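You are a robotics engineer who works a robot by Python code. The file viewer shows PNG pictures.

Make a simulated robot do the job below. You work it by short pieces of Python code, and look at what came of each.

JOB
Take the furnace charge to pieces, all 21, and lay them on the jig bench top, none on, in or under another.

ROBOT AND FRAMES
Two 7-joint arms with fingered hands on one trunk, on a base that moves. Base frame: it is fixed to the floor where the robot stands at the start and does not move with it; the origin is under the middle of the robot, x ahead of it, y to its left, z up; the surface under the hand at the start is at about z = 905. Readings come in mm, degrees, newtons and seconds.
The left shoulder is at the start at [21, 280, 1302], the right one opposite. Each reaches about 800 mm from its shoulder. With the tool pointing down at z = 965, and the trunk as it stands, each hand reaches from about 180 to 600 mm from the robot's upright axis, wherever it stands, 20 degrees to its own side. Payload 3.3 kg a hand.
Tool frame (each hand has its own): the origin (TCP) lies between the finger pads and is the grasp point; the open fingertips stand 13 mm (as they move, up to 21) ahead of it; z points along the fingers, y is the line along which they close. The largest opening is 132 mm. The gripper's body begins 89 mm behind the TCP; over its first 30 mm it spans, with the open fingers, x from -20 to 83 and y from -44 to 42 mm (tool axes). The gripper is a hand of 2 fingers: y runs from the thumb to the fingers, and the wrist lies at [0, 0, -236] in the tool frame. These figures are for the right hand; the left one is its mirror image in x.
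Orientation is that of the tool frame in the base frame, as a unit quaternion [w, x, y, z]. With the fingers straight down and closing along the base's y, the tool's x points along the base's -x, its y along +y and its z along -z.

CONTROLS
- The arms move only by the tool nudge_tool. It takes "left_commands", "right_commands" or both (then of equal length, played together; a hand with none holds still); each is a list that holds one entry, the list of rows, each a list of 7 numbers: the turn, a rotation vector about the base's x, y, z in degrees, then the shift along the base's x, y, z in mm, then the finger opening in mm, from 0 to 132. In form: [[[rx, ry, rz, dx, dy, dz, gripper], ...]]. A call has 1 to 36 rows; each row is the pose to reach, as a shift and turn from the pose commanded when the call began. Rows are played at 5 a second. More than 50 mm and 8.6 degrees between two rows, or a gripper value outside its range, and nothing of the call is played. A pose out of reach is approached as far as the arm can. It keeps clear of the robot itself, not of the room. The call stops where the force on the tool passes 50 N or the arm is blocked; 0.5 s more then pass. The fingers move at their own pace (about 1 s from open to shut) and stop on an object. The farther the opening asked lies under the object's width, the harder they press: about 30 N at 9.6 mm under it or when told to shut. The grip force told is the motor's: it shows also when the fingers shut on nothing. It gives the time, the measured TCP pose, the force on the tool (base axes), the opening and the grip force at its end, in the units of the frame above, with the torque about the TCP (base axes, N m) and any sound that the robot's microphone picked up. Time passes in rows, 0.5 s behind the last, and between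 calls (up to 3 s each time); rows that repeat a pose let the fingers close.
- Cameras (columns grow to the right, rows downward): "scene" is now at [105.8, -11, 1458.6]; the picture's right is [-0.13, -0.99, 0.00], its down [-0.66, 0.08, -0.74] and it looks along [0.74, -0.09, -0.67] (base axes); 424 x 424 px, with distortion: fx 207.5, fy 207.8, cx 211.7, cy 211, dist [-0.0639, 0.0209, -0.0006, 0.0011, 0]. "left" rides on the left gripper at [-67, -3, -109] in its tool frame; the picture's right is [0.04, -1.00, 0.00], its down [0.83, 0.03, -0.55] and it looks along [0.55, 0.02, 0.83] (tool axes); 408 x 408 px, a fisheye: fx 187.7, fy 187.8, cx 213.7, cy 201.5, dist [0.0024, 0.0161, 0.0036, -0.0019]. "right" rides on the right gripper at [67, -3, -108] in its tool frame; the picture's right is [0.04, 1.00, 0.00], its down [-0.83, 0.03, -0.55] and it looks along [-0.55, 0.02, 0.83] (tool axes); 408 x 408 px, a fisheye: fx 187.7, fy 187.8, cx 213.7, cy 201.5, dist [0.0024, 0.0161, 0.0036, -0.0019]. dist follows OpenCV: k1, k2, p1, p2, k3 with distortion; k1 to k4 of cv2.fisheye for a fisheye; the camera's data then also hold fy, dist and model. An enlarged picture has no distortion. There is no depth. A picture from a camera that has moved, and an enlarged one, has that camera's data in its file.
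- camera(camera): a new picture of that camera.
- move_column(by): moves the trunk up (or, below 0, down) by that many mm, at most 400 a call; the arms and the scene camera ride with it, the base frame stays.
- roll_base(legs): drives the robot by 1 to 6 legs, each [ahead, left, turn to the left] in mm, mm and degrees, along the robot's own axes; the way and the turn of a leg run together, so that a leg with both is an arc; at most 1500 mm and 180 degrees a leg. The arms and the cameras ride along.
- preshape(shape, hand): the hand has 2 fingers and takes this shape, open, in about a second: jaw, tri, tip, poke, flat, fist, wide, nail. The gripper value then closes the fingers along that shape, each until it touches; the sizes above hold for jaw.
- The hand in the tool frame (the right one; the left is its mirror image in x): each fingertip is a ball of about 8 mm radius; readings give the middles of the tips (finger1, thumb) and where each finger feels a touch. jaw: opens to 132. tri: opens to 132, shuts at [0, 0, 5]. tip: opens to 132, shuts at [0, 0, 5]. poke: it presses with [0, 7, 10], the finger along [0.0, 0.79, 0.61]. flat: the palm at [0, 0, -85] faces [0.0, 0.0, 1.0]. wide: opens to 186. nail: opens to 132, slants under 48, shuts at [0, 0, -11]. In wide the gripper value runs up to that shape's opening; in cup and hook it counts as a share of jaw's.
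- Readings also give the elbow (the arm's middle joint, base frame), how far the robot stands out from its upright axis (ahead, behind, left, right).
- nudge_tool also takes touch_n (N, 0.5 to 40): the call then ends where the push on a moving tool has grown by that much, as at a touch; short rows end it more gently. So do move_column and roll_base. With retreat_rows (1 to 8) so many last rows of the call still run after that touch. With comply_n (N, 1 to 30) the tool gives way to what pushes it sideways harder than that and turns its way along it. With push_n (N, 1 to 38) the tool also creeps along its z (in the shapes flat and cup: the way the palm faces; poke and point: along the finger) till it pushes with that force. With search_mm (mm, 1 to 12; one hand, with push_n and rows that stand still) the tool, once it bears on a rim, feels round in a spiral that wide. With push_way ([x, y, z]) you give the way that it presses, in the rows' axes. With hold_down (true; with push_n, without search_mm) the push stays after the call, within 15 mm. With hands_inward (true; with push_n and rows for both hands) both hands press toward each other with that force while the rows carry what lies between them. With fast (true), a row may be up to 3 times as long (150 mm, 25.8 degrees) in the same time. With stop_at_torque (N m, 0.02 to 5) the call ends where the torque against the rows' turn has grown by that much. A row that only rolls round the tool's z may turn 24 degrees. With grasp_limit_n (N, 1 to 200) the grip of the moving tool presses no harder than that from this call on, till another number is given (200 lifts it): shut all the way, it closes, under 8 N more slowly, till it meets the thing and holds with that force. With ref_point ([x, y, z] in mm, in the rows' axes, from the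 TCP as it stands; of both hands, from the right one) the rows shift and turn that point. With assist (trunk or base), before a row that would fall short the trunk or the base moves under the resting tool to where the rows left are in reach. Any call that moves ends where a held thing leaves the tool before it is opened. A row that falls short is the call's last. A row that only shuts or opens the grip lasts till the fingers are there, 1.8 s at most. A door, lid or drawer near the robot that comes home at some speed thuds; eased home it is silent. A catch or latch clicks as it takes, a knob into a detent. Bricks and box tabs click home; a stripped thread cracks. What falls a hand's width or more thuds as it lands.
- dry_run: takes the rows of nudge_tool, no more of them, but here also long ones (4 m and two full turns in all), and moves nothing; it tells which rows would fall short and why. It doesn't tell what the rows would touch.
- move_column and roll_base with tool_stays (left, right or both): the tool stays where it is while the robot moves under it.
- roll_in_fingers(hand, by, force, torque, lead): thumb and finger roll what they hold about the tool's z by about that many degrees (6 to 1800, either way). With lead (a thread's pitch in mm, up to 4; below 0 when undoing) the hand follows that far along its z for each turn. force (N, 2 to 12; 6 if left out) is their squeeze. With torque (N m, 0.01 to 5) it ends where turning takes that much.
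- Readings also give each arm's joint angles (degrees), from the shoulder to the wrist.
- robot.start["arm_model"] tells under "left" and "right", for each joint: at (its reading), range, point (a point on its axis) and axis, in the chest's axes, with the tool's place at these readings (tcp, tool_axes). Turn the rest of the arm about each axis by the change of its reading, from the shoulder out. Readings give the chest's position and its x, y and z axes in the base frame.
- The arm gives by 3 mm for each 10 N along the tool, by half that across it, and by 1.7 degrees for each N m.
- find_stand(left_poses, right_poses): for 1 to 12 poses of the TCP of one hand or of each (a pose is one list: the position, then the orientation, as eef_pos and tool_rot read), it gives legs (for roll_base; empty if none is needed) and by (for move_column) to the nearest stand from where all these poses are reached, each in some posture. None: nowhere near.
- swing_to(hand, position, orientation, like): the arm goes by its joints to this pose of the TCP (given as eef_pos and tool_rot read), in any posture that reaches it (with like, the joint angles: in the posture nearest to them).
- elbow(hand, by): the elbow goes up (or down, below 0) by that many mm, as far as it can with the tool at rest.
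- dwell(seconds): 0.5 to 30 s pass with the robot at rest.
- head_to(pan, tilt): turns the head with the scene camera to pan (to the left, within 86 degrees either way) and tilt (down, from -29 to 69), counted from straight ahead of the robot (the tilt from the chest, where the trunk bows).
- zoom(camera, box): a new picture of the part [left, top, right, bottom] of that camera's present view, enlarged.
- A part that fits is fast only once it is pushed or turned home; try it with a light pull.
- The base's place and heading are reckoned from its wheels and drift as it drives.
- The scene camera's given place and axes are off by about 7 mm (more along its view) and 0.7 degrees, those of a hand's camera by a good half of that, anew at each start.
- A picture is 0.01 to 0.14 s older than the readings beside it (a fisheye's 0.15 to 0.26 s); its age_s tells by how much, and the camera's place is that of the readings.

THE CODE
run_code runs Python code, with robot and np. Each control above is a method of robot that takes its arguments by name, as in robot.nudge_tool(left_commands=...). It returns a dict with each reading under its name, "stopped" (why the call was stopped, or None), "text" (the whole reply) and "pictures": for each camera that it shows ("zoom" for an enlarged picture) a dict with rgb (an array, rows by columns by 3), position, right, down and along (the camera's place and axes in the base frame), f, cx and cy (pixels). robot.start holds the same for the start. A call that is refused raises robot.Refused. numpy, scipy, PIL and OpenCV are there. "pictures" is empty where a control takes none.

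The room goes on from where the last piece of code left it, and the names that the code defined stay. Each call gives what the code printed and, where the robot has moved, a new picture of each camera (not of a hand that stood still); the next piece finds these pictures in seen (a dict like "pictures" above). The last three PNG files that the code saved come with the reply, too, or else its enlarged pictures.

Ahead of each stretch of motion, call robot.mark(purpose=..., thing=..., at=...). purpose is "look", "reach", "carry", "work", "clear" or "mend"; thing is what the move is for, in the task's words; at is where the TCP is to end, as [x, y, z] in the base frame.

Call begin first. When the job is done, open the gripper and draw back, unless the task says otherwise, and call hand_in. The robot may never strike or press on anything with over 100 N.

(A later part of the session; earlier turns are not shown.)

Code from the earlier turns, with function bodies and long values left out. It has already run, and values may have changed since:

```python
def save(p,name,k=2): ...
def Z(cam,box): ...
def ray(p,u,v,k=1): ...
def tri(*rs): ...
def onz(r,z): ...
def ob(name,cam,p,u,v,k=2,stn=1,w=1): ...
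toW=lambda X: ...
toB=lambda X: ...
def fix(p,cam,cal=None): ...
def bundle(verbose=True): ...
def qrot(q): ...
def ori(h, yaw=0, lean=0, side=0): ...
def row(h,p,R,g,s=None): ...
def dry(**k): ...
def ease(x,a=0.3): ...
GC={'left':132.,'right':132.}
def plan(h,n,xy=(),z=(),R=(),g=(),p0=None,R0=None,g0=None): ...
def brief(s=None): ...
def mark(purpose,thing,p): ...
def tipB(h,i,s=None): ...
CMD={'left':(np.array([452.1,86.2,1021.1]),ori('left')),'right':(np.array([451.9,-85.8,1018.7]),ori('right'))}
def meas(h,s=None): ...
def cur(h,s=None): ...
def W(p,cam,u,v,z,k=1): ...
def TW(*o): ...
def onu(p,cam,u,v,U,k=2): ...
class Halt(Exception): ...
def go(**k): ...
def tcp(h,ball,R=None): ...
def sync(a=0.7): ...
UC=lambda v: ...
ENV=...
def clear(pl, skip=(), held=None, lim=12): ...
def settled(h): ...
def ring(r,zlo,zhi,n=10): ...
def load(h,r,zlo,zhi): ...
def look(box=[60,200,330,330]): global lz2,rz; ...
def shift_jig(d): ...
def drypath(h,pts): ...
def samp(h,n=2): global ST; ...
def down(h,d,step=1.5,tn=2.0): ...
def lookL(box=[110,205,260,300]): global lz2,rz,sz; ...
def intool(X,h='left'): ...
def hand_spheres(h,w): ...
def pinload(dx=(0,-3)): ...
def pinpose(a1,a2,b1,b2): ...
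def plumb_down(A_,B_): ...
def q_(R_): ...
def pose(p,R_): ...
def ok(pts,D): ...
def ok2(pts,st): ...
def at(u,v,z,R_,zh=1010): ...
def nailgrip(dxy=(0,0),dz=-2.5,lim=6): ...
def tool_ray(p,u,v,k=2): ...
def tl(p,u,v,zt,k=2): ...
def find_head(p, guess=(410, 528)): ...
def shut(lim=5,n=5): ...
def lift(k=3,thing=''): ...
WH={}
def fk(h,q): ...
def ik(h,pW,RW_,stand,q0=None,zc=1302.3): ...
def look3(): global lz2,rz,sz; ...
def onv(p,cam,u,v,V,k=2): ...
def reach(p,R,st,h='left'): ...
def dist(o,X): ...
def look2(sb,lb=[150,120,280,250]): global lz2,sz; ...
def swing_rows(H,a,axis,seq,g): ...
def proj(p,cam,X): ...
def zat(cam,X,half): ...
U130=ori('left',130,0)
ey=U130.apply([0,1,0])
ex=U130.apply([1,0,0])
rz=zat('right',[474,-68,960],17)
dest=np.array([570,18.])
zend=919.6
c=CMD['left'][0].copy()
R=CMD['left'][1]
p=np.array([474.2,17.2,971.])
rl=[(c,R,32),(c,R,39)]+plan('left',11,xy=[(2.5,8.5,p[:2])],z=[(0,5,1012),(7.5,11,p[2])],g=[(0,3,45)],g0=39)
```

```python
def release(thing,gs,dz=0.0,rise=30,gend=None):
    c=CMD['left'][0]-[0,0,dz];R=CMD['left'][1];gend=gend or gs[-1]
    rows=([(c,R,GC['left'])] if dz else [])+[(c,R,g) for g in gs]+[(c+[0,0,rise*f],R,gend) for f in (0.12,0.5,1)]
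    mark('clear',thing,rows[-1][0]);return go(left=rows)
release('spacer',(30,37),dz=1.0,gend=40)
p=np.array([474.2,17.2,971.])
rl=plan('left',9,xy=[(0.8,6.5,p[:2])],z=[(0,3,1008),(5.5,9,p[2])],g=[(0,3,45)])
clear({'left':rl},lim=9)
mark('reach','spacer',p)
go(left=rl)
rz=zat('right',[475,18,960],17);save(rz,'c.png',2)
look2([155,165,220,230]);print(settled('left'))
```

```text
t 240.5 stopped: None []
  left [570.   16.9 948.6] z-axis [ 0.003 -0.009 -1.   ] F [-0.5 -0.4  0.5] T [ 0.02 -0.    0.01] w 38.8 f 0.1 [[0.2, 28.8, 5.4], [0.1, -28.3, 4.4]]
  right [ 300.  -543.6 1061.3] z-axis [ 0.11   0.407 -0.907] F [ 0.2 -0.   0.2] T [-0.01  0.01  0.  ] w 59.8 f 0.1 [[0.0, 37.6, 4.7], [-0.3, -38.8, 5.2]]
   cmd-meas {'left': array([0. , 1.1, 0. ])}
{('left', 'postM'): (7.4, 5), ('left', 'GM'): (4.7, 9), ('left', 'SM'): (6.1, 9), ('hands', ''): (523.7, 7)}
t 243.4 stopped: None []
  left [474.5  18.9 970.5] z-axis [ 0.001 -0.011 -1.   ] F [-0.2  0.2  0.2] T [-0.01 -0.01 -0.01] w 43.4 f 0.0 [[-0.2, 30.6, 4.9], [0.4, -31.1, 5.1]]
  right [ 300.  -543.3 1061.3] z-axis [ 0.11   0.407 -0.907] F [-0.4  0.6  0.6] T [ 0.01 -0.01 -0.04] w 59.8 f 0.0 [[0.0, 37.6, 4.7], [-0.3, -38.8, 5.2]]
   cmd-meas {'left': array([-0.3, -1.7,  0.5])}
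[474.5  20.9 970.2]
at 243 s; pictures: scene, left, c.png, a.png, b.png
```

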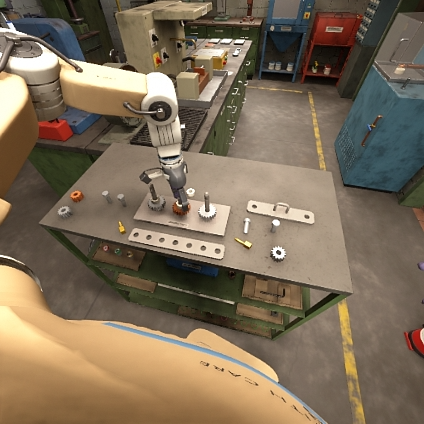

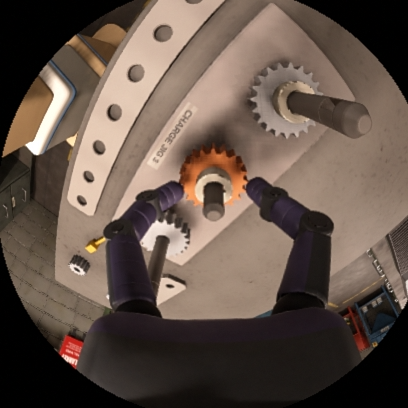

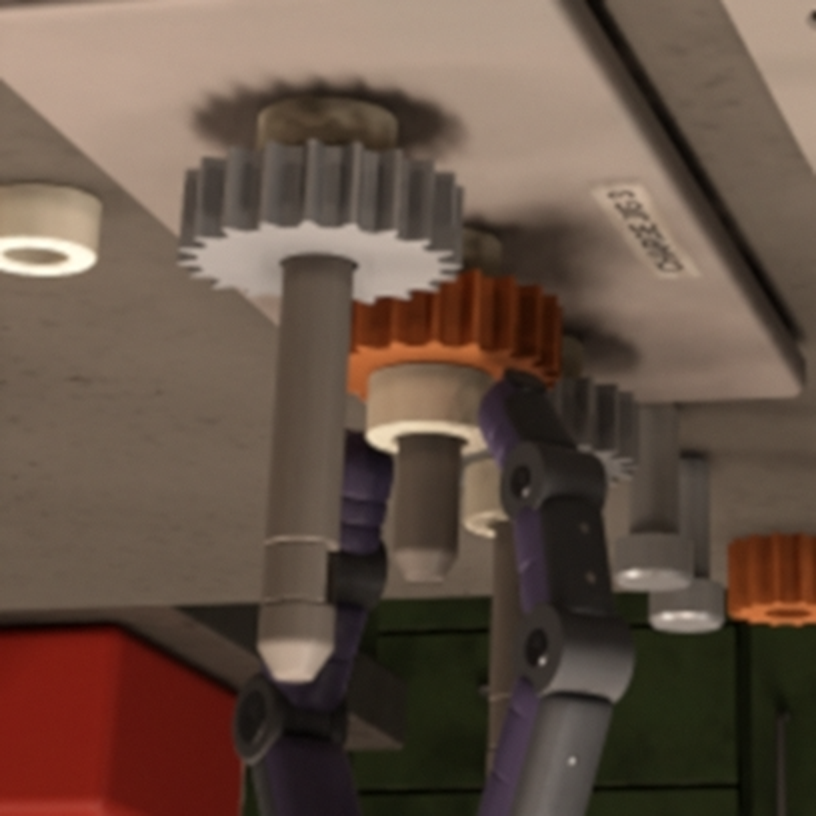

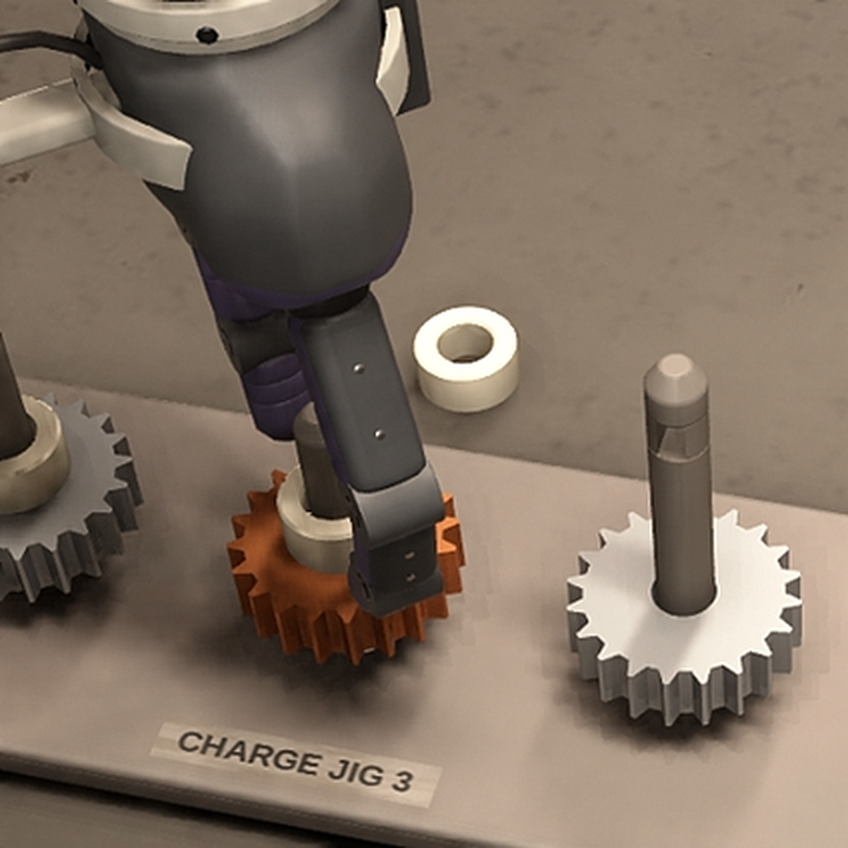

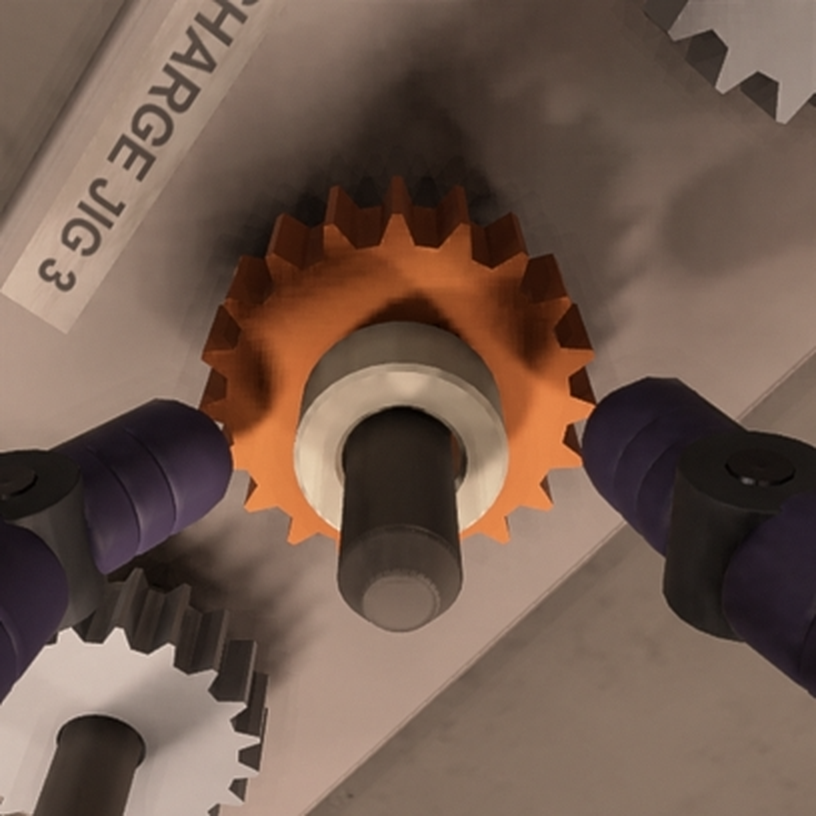

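```python
def pinch(thing,p,R,g1,g2,gc,lim):
    mark('reach',thing,p)
    s=go(left=[(p+[0,0,1],R,g1),(p,R,g2),(p,R,gc),(p,R,gc),(p,R,gc)],grasp_limit_n=lim)
    t=s.get('left_touch');f=np.array(s['left_fingertips'])
    ok=bool(t) and all(x is not None for x in t) and all(abs(t[i][2]-f[i][2])<2.0 for i in (0,1)) and abs(t[0][0]+t[1][0])<4 and abs(s['left_mean force'][2])<1.5
    print('grip ok',ok);return ok
def carry(thing,dest,ztop,zend,nl,r,zlo,zhi,nxy=7,skip=()):
    c=CMD['left'][0].copy();n=nl+nxy+3
    rl=plan('left',n,xy=[(nl-0.7,nl-0.7+nxy,dest)],z=[(0,nl,ztop),(nl+1.5,n-1.5,zend+5),(n-2.5,n,zend)])
    clear({'left':rl},held={'left':load('left',r,zlo,zhi)},lim=8,skip=skip)
    mark('carry',thing,rl[-1][0]);return go(left=rl)
p=CMD['left'][0]+0.9*ey+[0,0,-4.3]
if pinch('spacer',p,U130,40,35,22,3):
    ENV.pop('SM',None)
    carry('spacer',(570,63),1018,919.0,6,14.7,-9.8,2.8)
look2([150,160,215,225]);print(settled('left'))
```

```text
t 245.2 stopped: None []
  left [474.2  16.9 966.1] z-axis [ 0.003 -0.009 -1.   ] F [-0.  -0.3  1. ] T [-0.02 -0.02  0.01] w 24.9 f 2.5 [[-0.3, 19.7, 5.1], [0.1, -20.6, 4.4]]
  right [ 300.5 -542.3 1060.7] z-axis [ 0.11   0.407 -0.907] F [-0.1  0.5  0.4] T [0.01 0.06 0.  ] w 59.8 f 0.0 [[0.0, 37.6, 4.7], [-0.3, -38.8, 5.2]]
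   ['left_mean force: [-0.05, -0.41, 0.88]', 'left_touch: [[0.3, 13.4, 4.6], [-0.7, -15.4, 6.4]]', 'right_mean force: [0.49, 0.31, -0.05]']
   cmd-meas {'left': array([-0.7, -0.2,  0.6])}
grip ok False
[473.1  19.7 966. ]
at 245 s; pictures: scene, left, a.png, b.png
```

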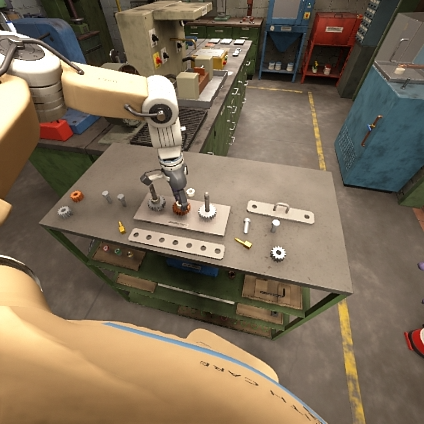

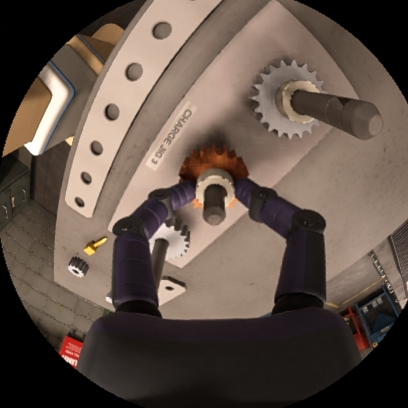

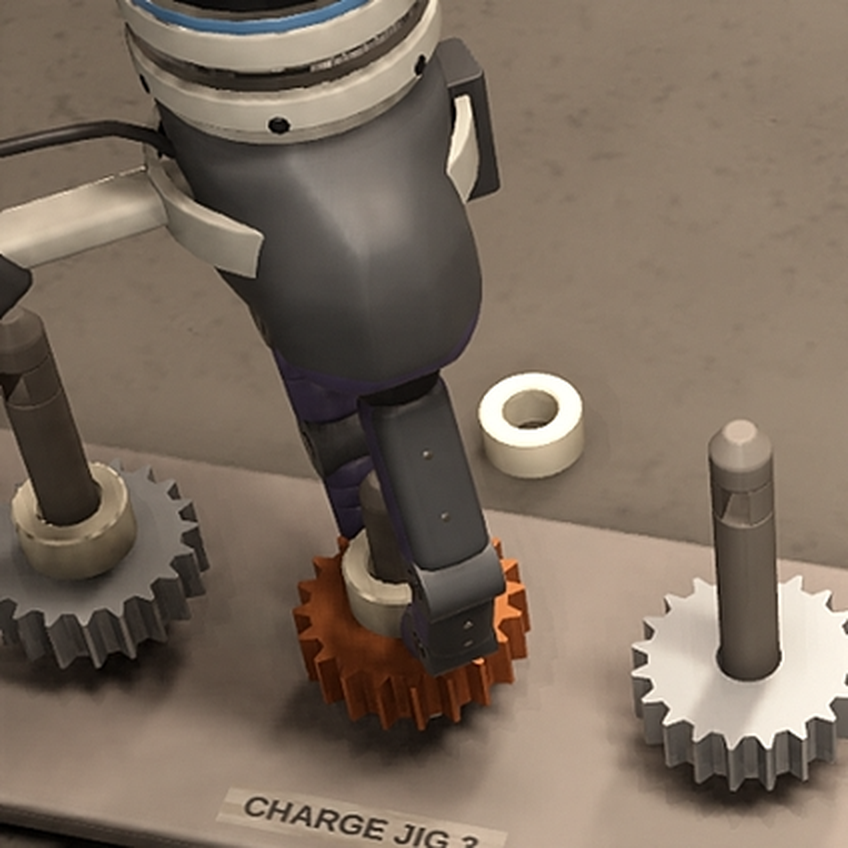

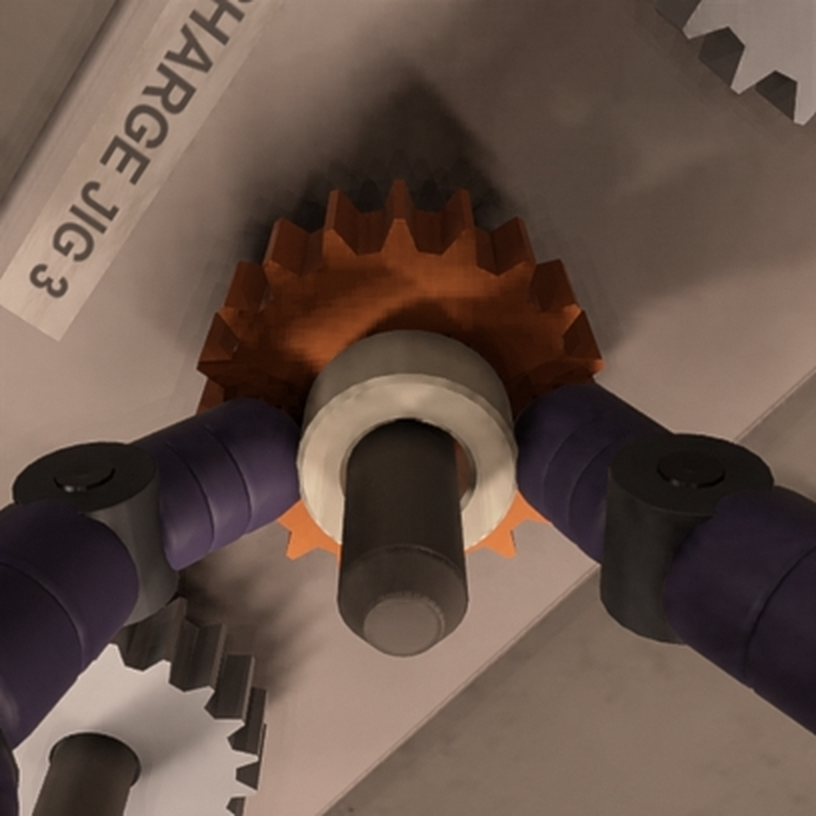

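```python
def carry(thing,dest,ztop,zend,nl,r,zlo,zhi,nxy=7,skip=(),d0=(0,0),R=None):
    c=CMD['left'][0].copy();n=nl+nxy+3
    rl=plan('left',n,xy=[(0,1.5,c[:2]+np.array(d0)[:2]),(nl-0.7,nl-0.7+nxy,dest)],z=[(0,nl,ztop),(nl+1.5,n-1.5,zend+5),(n-2.5,n,zend)],R=[(nl-0.5,nl+nxy,R)] if R is not None else ())
    clear({'left':rl},held={'left':load('left',r,zlo,zhi)},lim=8,skip=skip)
    mark('carry',thing,rl[-1][0]);return go(left=rl)
ENV.pop('SM',None)
carry('spacer',(570,63),1018,919.2,6,14.7,-9.5,3,d0=0.7*ey)
look2([150,160,215,225]);print(settled('left'))
```

```text
{('left', 'bench'): (0.4, 16), ('left', 'base'): (3.6, 16), ('left', 'postM'): (3.2, 2), ('left', 'GM'): (1.6, 1), ('left-load', 'bench'): (-0.3, 16), ('left-load', 'postM'): (-1.6, 2), ('left-load', 'GM'): (0.9, 1), ('hands', ''): (525.3, 5)}
t 248.8 stopped: None []
  left [570.3  64.9 919.5] z-axis [ 0.003 -0.009 -1.   ] F [-1.2  1.3  3.7] T [-0.01  0.03  0.01] w 24.5 f 3.5 [[-0.3, 19.7, 5.1], [-0.4, -19.9, 5.8]]
  right [ 300.1 -542.4 1060.8] z-axis [ 0.109  0.405 -0.908] F [ 1.2 -0.5 -0.4] T [0.04 0.01 0.02] w 59.8 f 0.0 [[0.0, 37.6, 4.7], [-0.3, -38.8, 5.2]]
   ['left_touch: [[-0.1, 16.0, 8.5], [-1.7, -16.5, 7.7]]']
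   cmd-meas {'left': array([-0.3, -1.9, -0.3])}
[571.3  65.8 920.6]
at 249 s; pictures: scene, left, a.png, b.png
```

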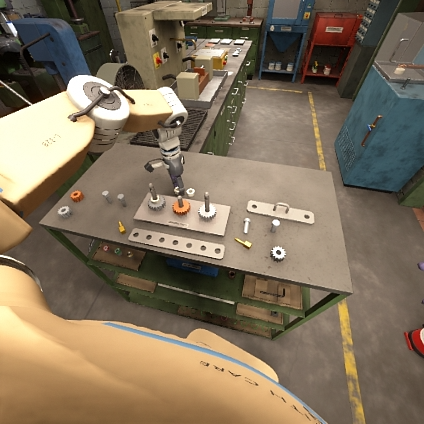

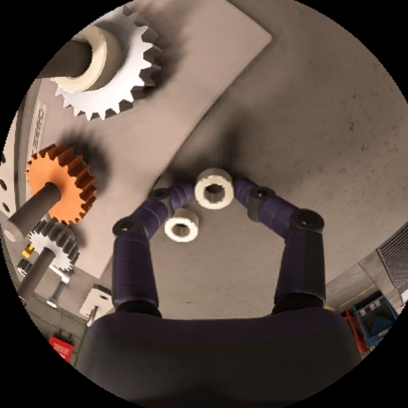

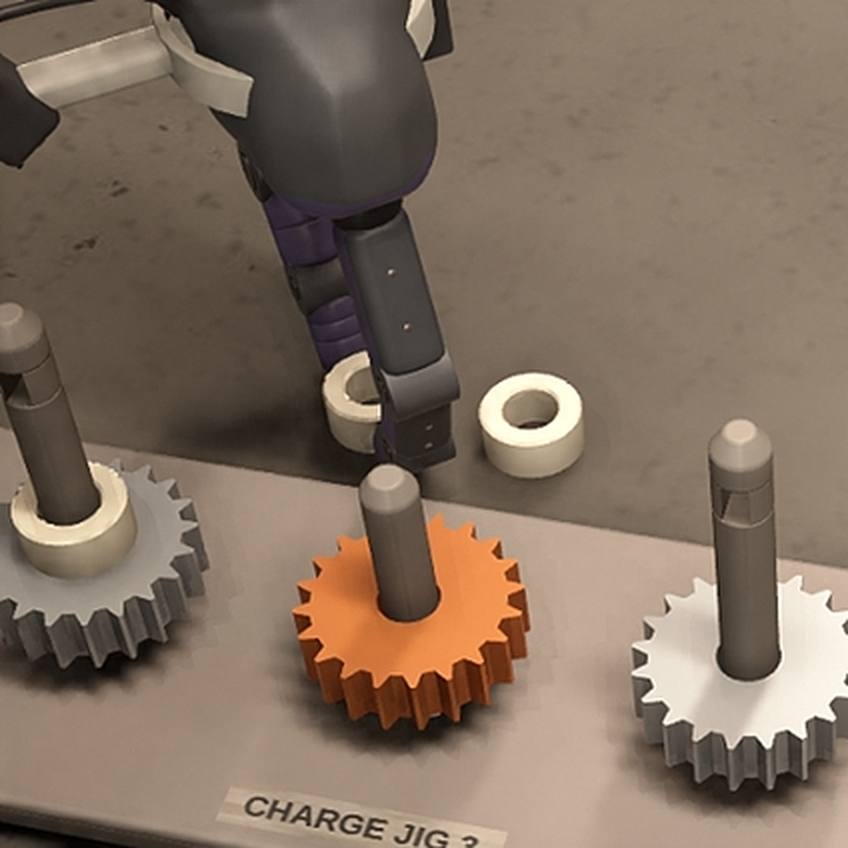

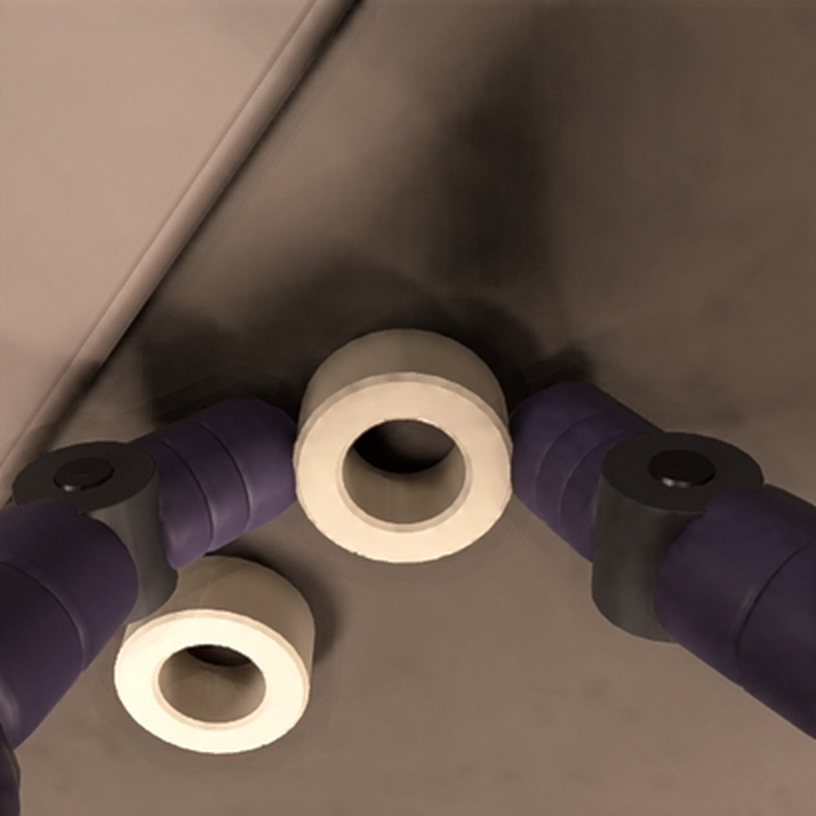

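```python
release('spacer',(30,37),dz=-0.8,gend=40)
ENV['oSM']=('c',570,64,14.7,905,918.3)
p=np.array([474.6,101.8,971.])
rl=plan('left',8,xy=[(0.6,6,p[:2])],z=[(0,3,986),(5,8,p[2])],g=[(0,3,45)])
clear({'left':rl},lim=9)
mark('reach','spacer',p)
go(left=rl)
rz=zat('right',[475,103,960],17);save(rz,'c.png',2)
look2([135,160,200,225]);print(settled('left'))
```

```text
t 251.6 stopped: None []
  left [568.9  66.1 949.2] z-axis [ 0.003 -0.009 -1.   ] F [-0.4 -0.3 -0.1] T [ 0.03 -0.02  0.01] w 39.8 f 0.1 [[0.5, 28.3, 5.2], [0.0, -29.5, 4.7]]
  right [ 300.4 -542.2 1060.8] z-axis [ 0.111  0.406 -0.907] F [-0.2 -0.1 -0.4] T [-0.   -0.02 -0.01] w 59.8 f 0.0 [[0.0, 37.6, 4.7], [-0.3, -38.8, 5.2]]
   cmd-meas {'left': array([ 1.1, -3.1,  0.8])}
{('left', 'GL'): (4.7, 8), ('left', 'SL'): (5.3, 8), ('hands', ''): (594.9, 2)}
t 254.2 stopped: None []
  left [475.7 103.7 969.7] z-axis [ 0.001 -0.011 -1.   ] F [ 0.2  0.8 -0.9] T [-0.02 -0.02  0.02] w 44.6 f 0.0 [[-0.6, 30.0, 4.3], [-0.6, -30.5, 4.7]]
  right [ 300.7 -542.  1060.8] z-axis [ 0.111  0.404 -0.908] F [-0.5  0.  -0.3] T [-0.04  0.01  0.02] w 59.8 f 0.1 [[0.0, 37.6, 4.7], [-0.3, -38.8, 5.2]]
   cmd-meas {'left': array([-1.1, -1.9,  1.3])}
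[475.7 104.7 971.1]
at 254 s; pictures: scene, left, c.png, a.png, b.png
```

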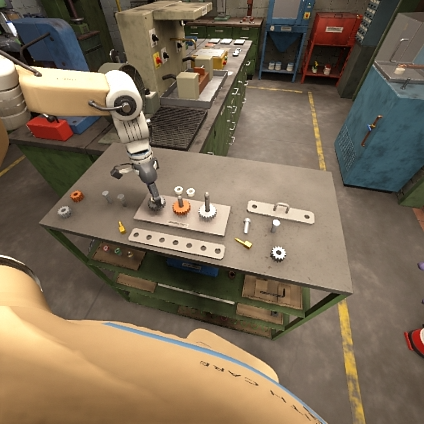

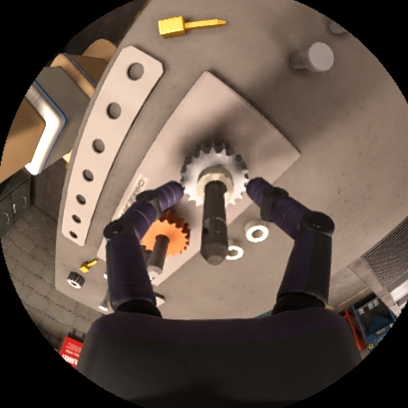

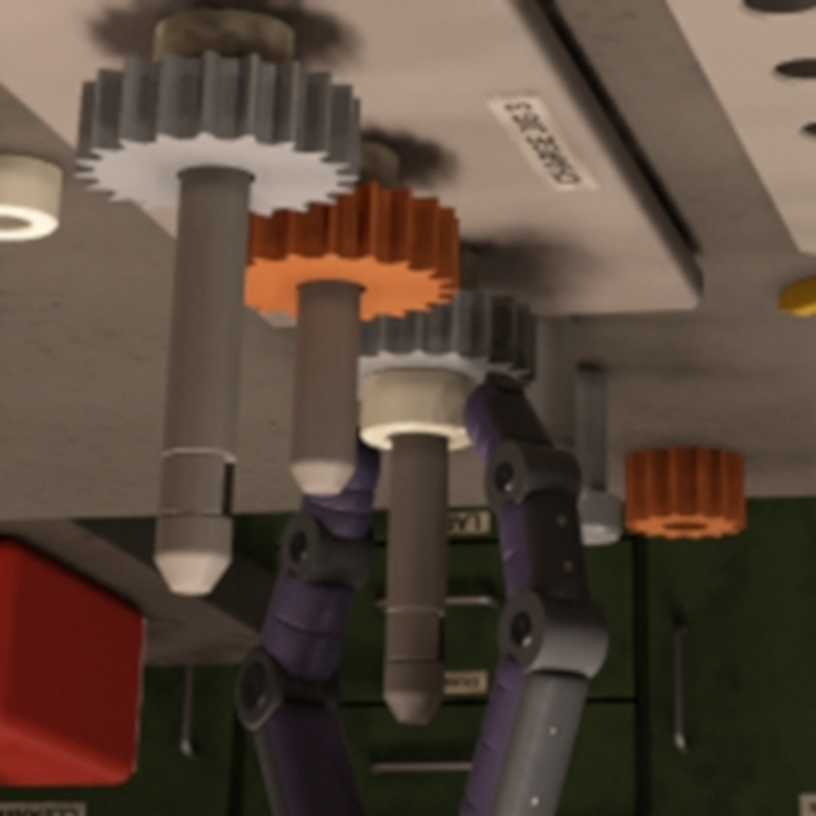

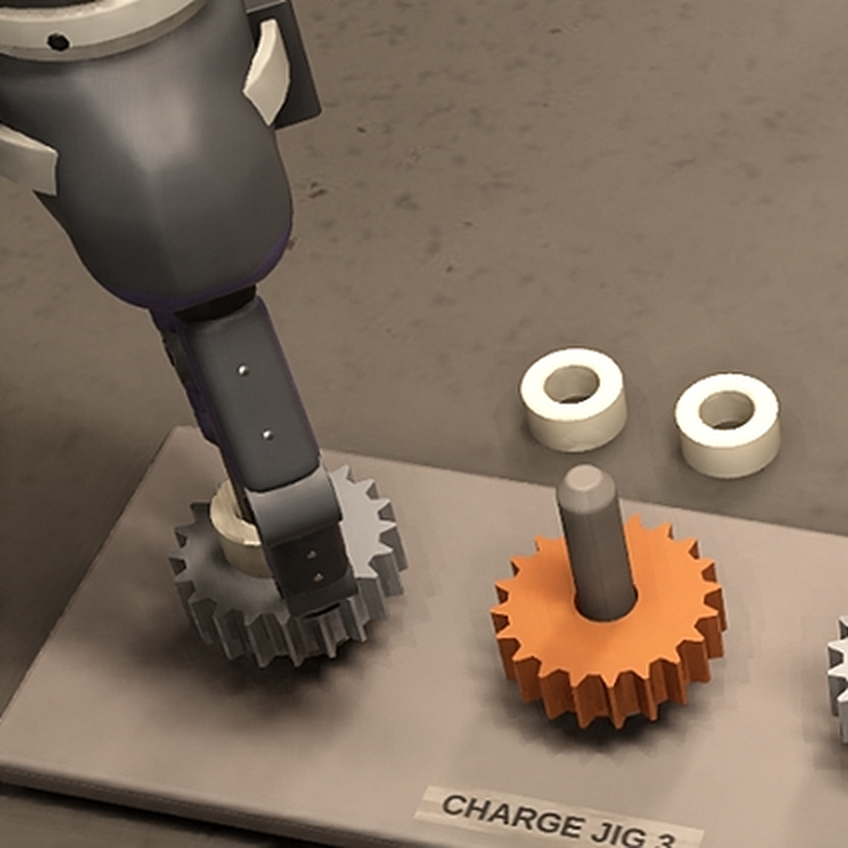

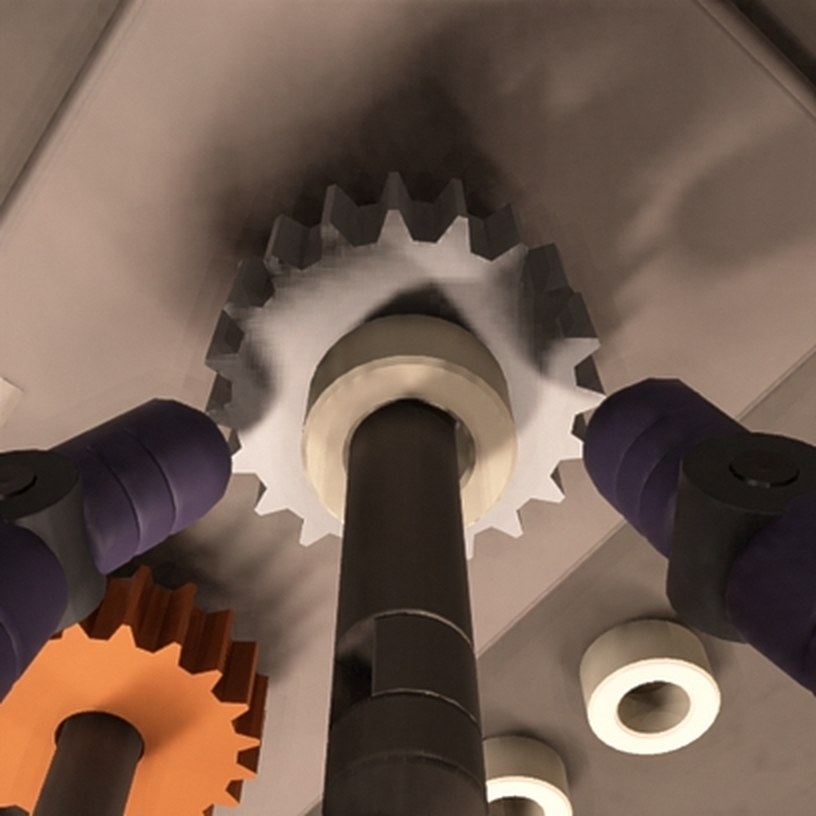

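```python
def pinch(thing,p,R,g1,g2,gc,lim):
    mark('reach',thing,p)
    s=go(left=[(p+[0,0,1],R,g1),(p,R,g2),(p,R,gc),(p,R,gc),(p,R,gc)],grasp_limit_n=lim)
    t=s.get('left_touch');f=np.array(s['left_fingertips'])
    ok=bool(t) and all(x is not None for x in t) and all(-2<t[i][2]-f[i][2]<(3 if s['left_mean force'][2]>0.5 else 1.5) for i in (0,1)) and abs(t[0][0]+t[1][0])<4 and abs(s['left_mean force'][2])<2
    print('grip ok',ok);return ok
p=CMD['left'][0]+0.4*ey-0.6*ex+[0,0,-4.3]
if pinch('spacer',p,U130,40,35,22,3):
    ENV.pop('SL',None)
    carry('spacer',(568,150),1049,919.9,9,14.7,-9.5,3)
look2([135,160,200,225]);print(settled('left'))
```

```text
t 256.0 stopped: None []
  left [475.2 102.5 965.8] z-axis [ 0.003 -0.009 -1.   ] F [-0.6 -0.3  0.1] T [-0.02  0.02  0.02] w 25.3 f 2.8 [[-0.4, 20.2, 5.3], [-0.3, -20.6, 4.5]]
  right [ 300.6 -542.  1060.8] z-axis [ 0.111  0.404 -0.908] F [ 0.5 -0.   0.4] T [0.01 0.   0.01] w 59.8 f 0.1 [[0.0, 37.6, 4.7], [-0.3, -38.8, 5.2]]
   ['left_mean force: [-0.42, -0.21, 0.08]', 'left_touch: [[-0.2, 13.6, 4.7], [-1.0, -14.4, 5.6]]', 'right_mean force: [0.13, -0.14, -0.28]']
   cmd-meas {'left': array([-1.3, -0.5,  0.9])}
grip ok True
{('left', 'bench'): (1.1, 19), ('left', 'base'): (2.2, 19), ('left', 'postL'): (3.6, 1), ('left', 'GL'): (1.2, 1), ('left-load', 'bench'): (0.4, 19), ('left-load', 'postL'): (-1.2, 7), ('left-load', 'GL'): (0.5, 1), ('hands', ''): (607.5, 5)}
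t 260.9 stopped: None []
  left [566.6 152.4 920.7] z-axis [ 0.003 -0.009 -1.   ] F [-0.4 -1.  -1. ] T [-0.01  0.01  0.03] w 25.0 f 3.2 [[-0.4, 20.2, 5.3], [0.3, -20.0, 5.0]]
  right [ 300.5 -541.9 1060.8] z-axis [ 0.11   0.407 -0.907] F [-0.2  0.4  0.6] T [-0.02  0.    0.  ] w 59.8 f 0.0 [[0.0, 37.6, 4.7], [-0.3, -38.8, 5.2]]
   ['left_touch: [[-0.4, 13.5, 4.7], [-1.1, -13.5, 4.7]]']
   cmd-meas {'left': array([ 1.4, -2.4, -0.8])}
[567.3 153.9 922. ]
at 261 s; pictures: scene, left, a.png, b.png
```

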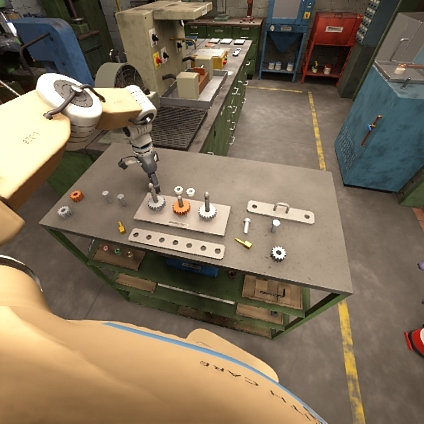

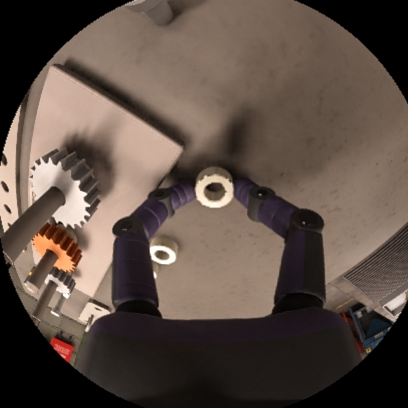

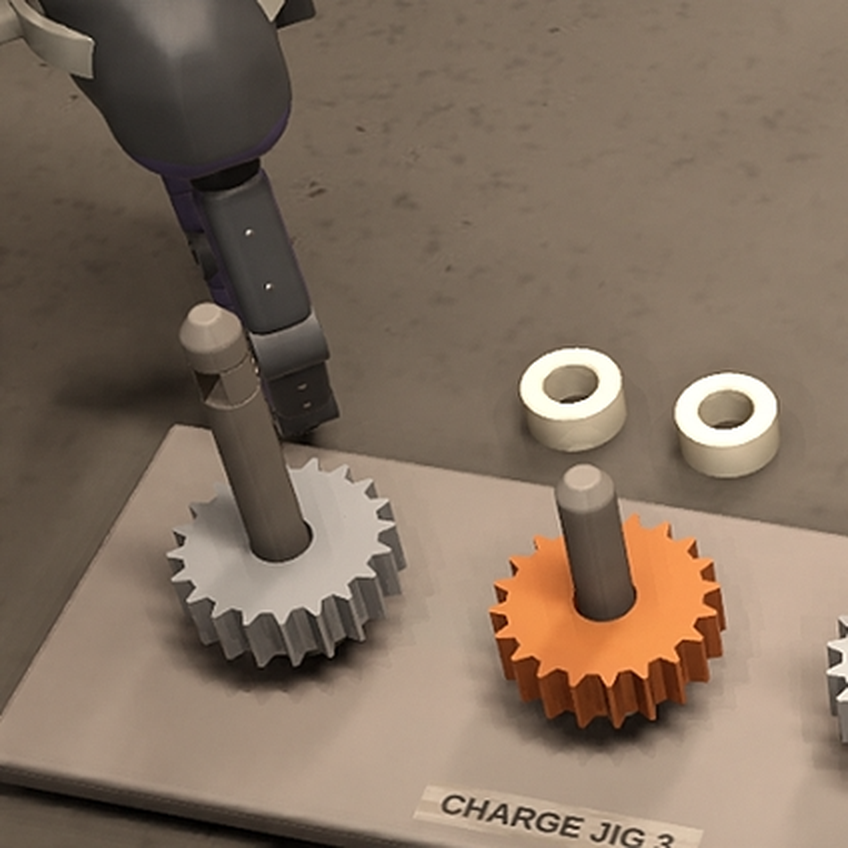

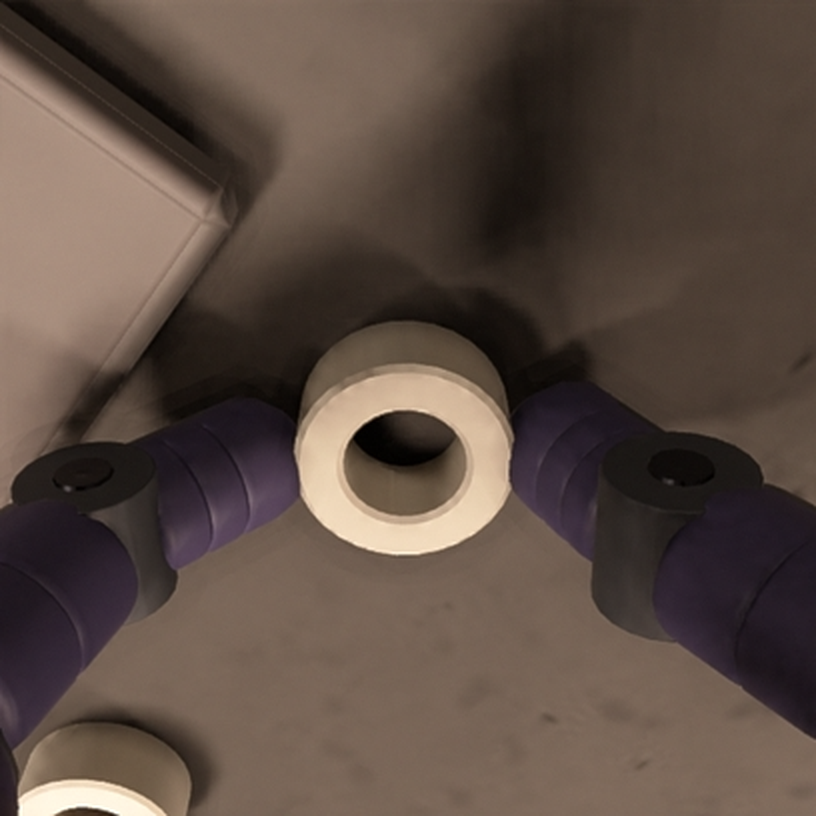

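```python
release('spacer',(30,36),dz=0.7,gend=40)
ENV['oSL']=('c',567,152.5,14.7,905,918.3)
L130=ori('left',130,23)
ball=np.array([474.4,102.2,950.]);p=tcp('left',ball,L130)
rl=plan('left',10,xy=[(0.5,5,(512,72)),(3.5,8,p[:2])],z=[(0,3,978),(6.5,10,p[2])],g=[(0,4,76)],R=[(0,7,L130)])
clear({'left':rl},lim=12)
go(left=rl,only_check=True)
rl2=plan('left',9,xy=[(0.5,6.5,p[:2])],z=[(0,3,980),(5.5,9,p[2])],g=[(0,3,76)],R=[(0,7,L130)])
clear({'left':rl2},lim=12)
```

```text
t 263.1 stopped: None []
  left [567.5 152.  948. ] z-axis [ 0.003 -0.009 -1.   ] F [-1.1 -0.   0.1] T [0.03 0.01 0.  ] w 40.2 f 0.1 [[-1.0, 27.9, 4.7], [0.2, -29.2, 4.5]]
  right [ 300.6 -542.1 1060.8] z-axis [ 0.11   0.407 -0.907] F [0.7 0.2 0.2] T [0.04 0.   0.  ] w 59.8 f 0.0 [[0.0, 37.6, 4.7], [-0.3, -38.8, 5.2]]
   cmd-meas {'left': array([ 0.5, -2. ,  1.2])}
{('left', 'postL'): (7.3, 3), ('left', 'GL'): (5.6, 10), ('hands', ''): (595.5, 5)}
left max step 31.40216559460899 3.865546218487402
['every row is in reach', 'left fingertips at the last pose, as now bent (base frame): [[619.0, 163.0, 949.0], [671.0, 186.0, 949.0]]']
{('left', 'postL'): (-14.3, 4), ('left', 'GL'): (5.6, 9), ('hands', ''): (612.9, 6)}
at 263 s; pictures: scene, left
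```

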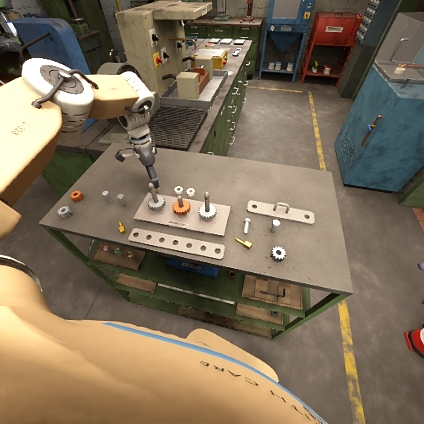

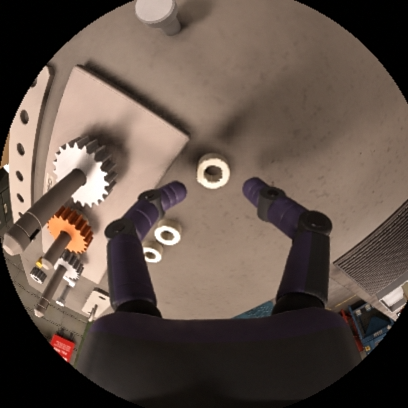

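```python
rl=plan('left',11,xy=[(0.5,5.5,(514,72)),(4,8.5,p[:2])],z=[(0,3.5,992),(7,11,p[2])],g=[(0,4,76)],R=[(1,8,L130)])
clear({'left':rl},lim=14)
mark('reach','gear',p)
go(left=rl)
rz=zat('right',[475,103,950],17);save(rz,'c.png',2)
look2([125,160,190,225],[135,105,295,265]);print(settled('left'))
```

```text
{('left', 'postL'): (11.0, 3), ('left', 'postM'): (12.9, 5), ('left', 'GL'): (5.6, 11), ('hands', ''): (593.1, 5)}
t 266.3 stopped: None []
  left [472.9 103.6 952.9] z-axis [ 0.252 -0.308 -0.918] F [-0.4 -0.3 -0.1] T [-0.02 -0.01  0.01] w 74.9 f 0.1 [[0.3, 45.7, 5.3], [-0.2, -45.4, 4.5]]
  right [ 301.5 -542.4 1061.1] z-axis [ 0.11   0.407 -0.907] F [-0.4 -0.4  1.1] T [-0.02  0.02 -0.02] w 59.8 f 0.0 [[0.0, 37.6, 4.7], [-0.3, -38.8, 5.2]]
   cmd-meas {'left': array([ 0.3, -0. ,  1.4])}
[474.4 106.1 952.4]
at 266 s; pictures: scene, left, c.png, a.png, b.png
```

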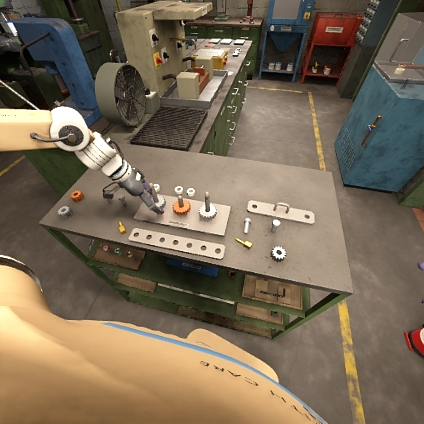

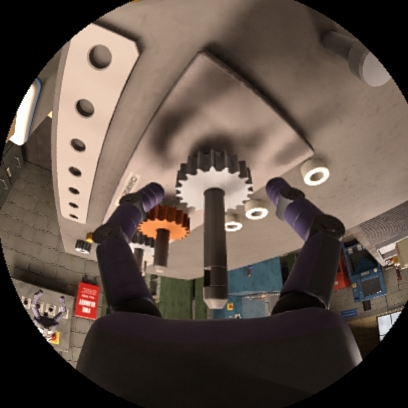

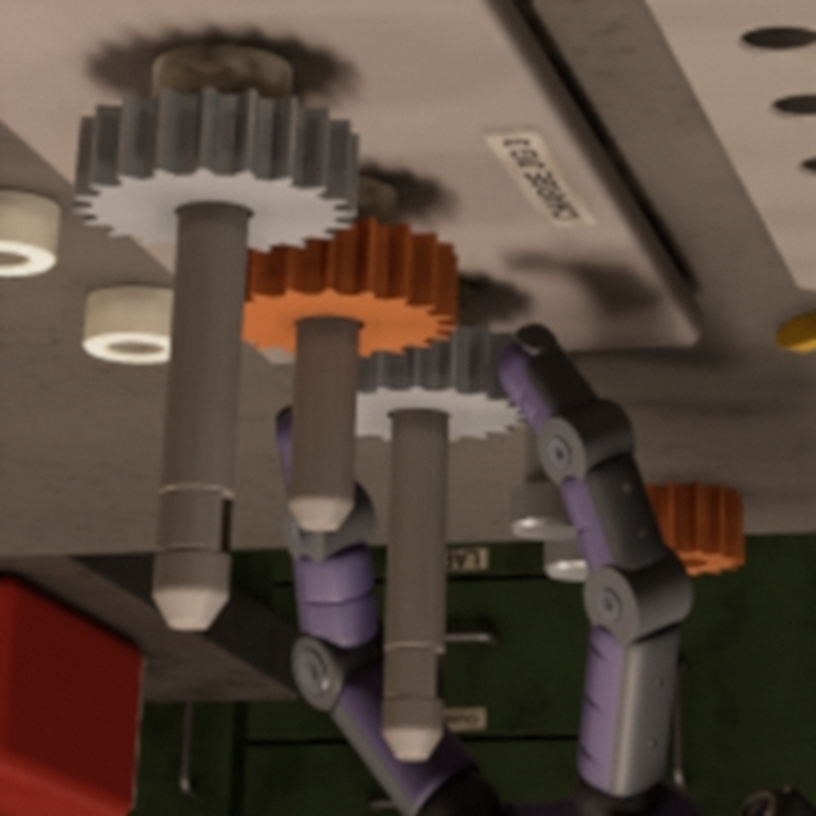

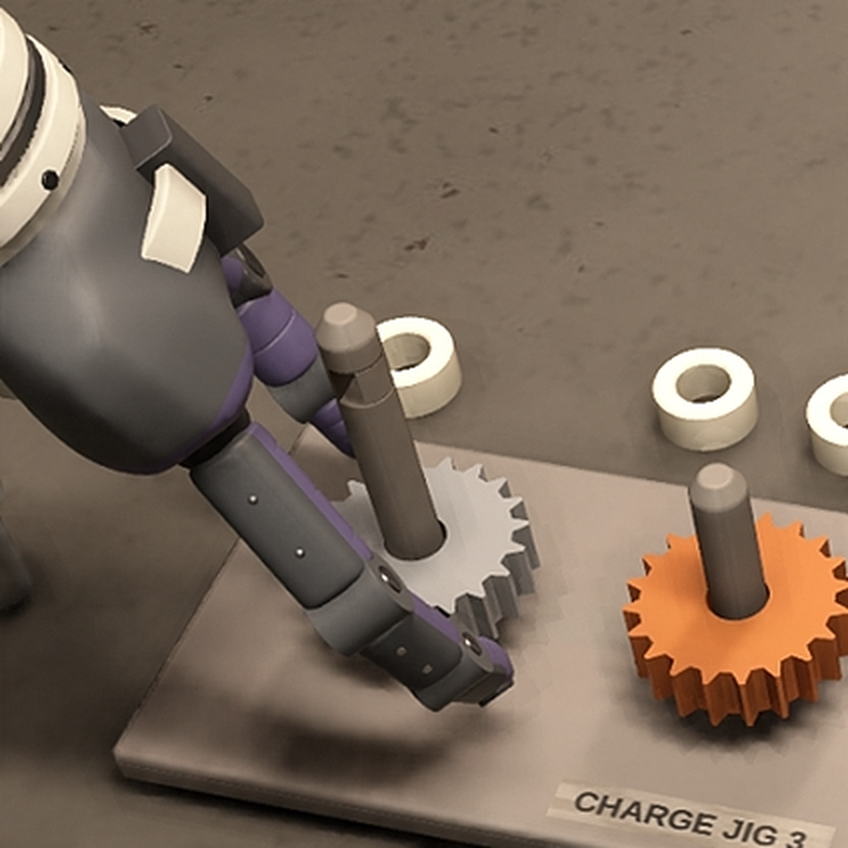

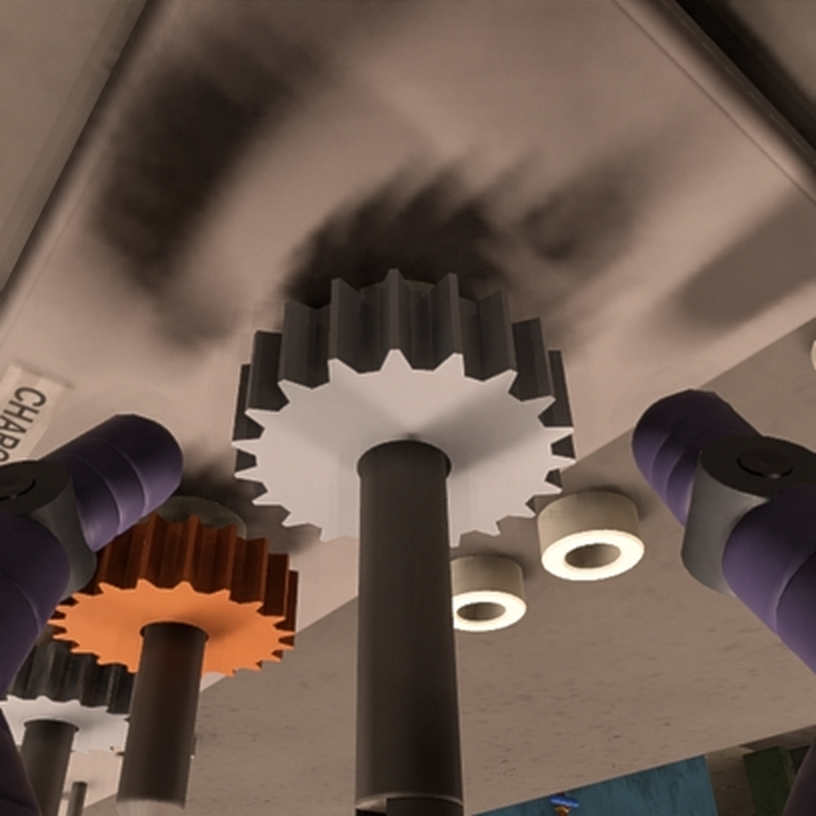

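```python
p=CMD['left'][0]+0.4*ey+0.6*ex+[0,0,-4.0]
ok=pinch('gear',p,L130,68,62,44,10)
look2([125,160,190,225],[135,105,295,265]);print(settled('left'))
```

```text
t 268.2 stopped: None []
  left [473.3 103.2 949. ] z-axis [ 0.249 -0.309 -0.918] F [-0.4  0.8 -0.8] T [ 0.    0.05 -0.01] w 48.8 f 10.0 [[-0.9, 32.7, 4.7], [-0.4, -32.4, 5.1]]
  right [ 301.4 -542.2 1061.2] z-axis [ 0.11   0.407 -0.907] F [ 0.  -0.5 -0.3] T [ 0.01  0.   -0.03] w 59.8 f 0.1 [[0.0, 37.6, 4.7], [-0.3, -38.8, 5.2]]
   ['left_mean force: [0.04, 0.19, -0.33]', 'left_touch: [[0.5, 28.6, 4.8], [-1.3, -25.7, 4.0]]', 'right_mean force: [0.01, 0.07, 0.12]']
   cmd-meas {'left': array([ 0. , -0.3,  1.3])}
grip ok True
[474.7 104.8 949.9]
at 268 s; pictures: scene, left, a.png, b.png
```

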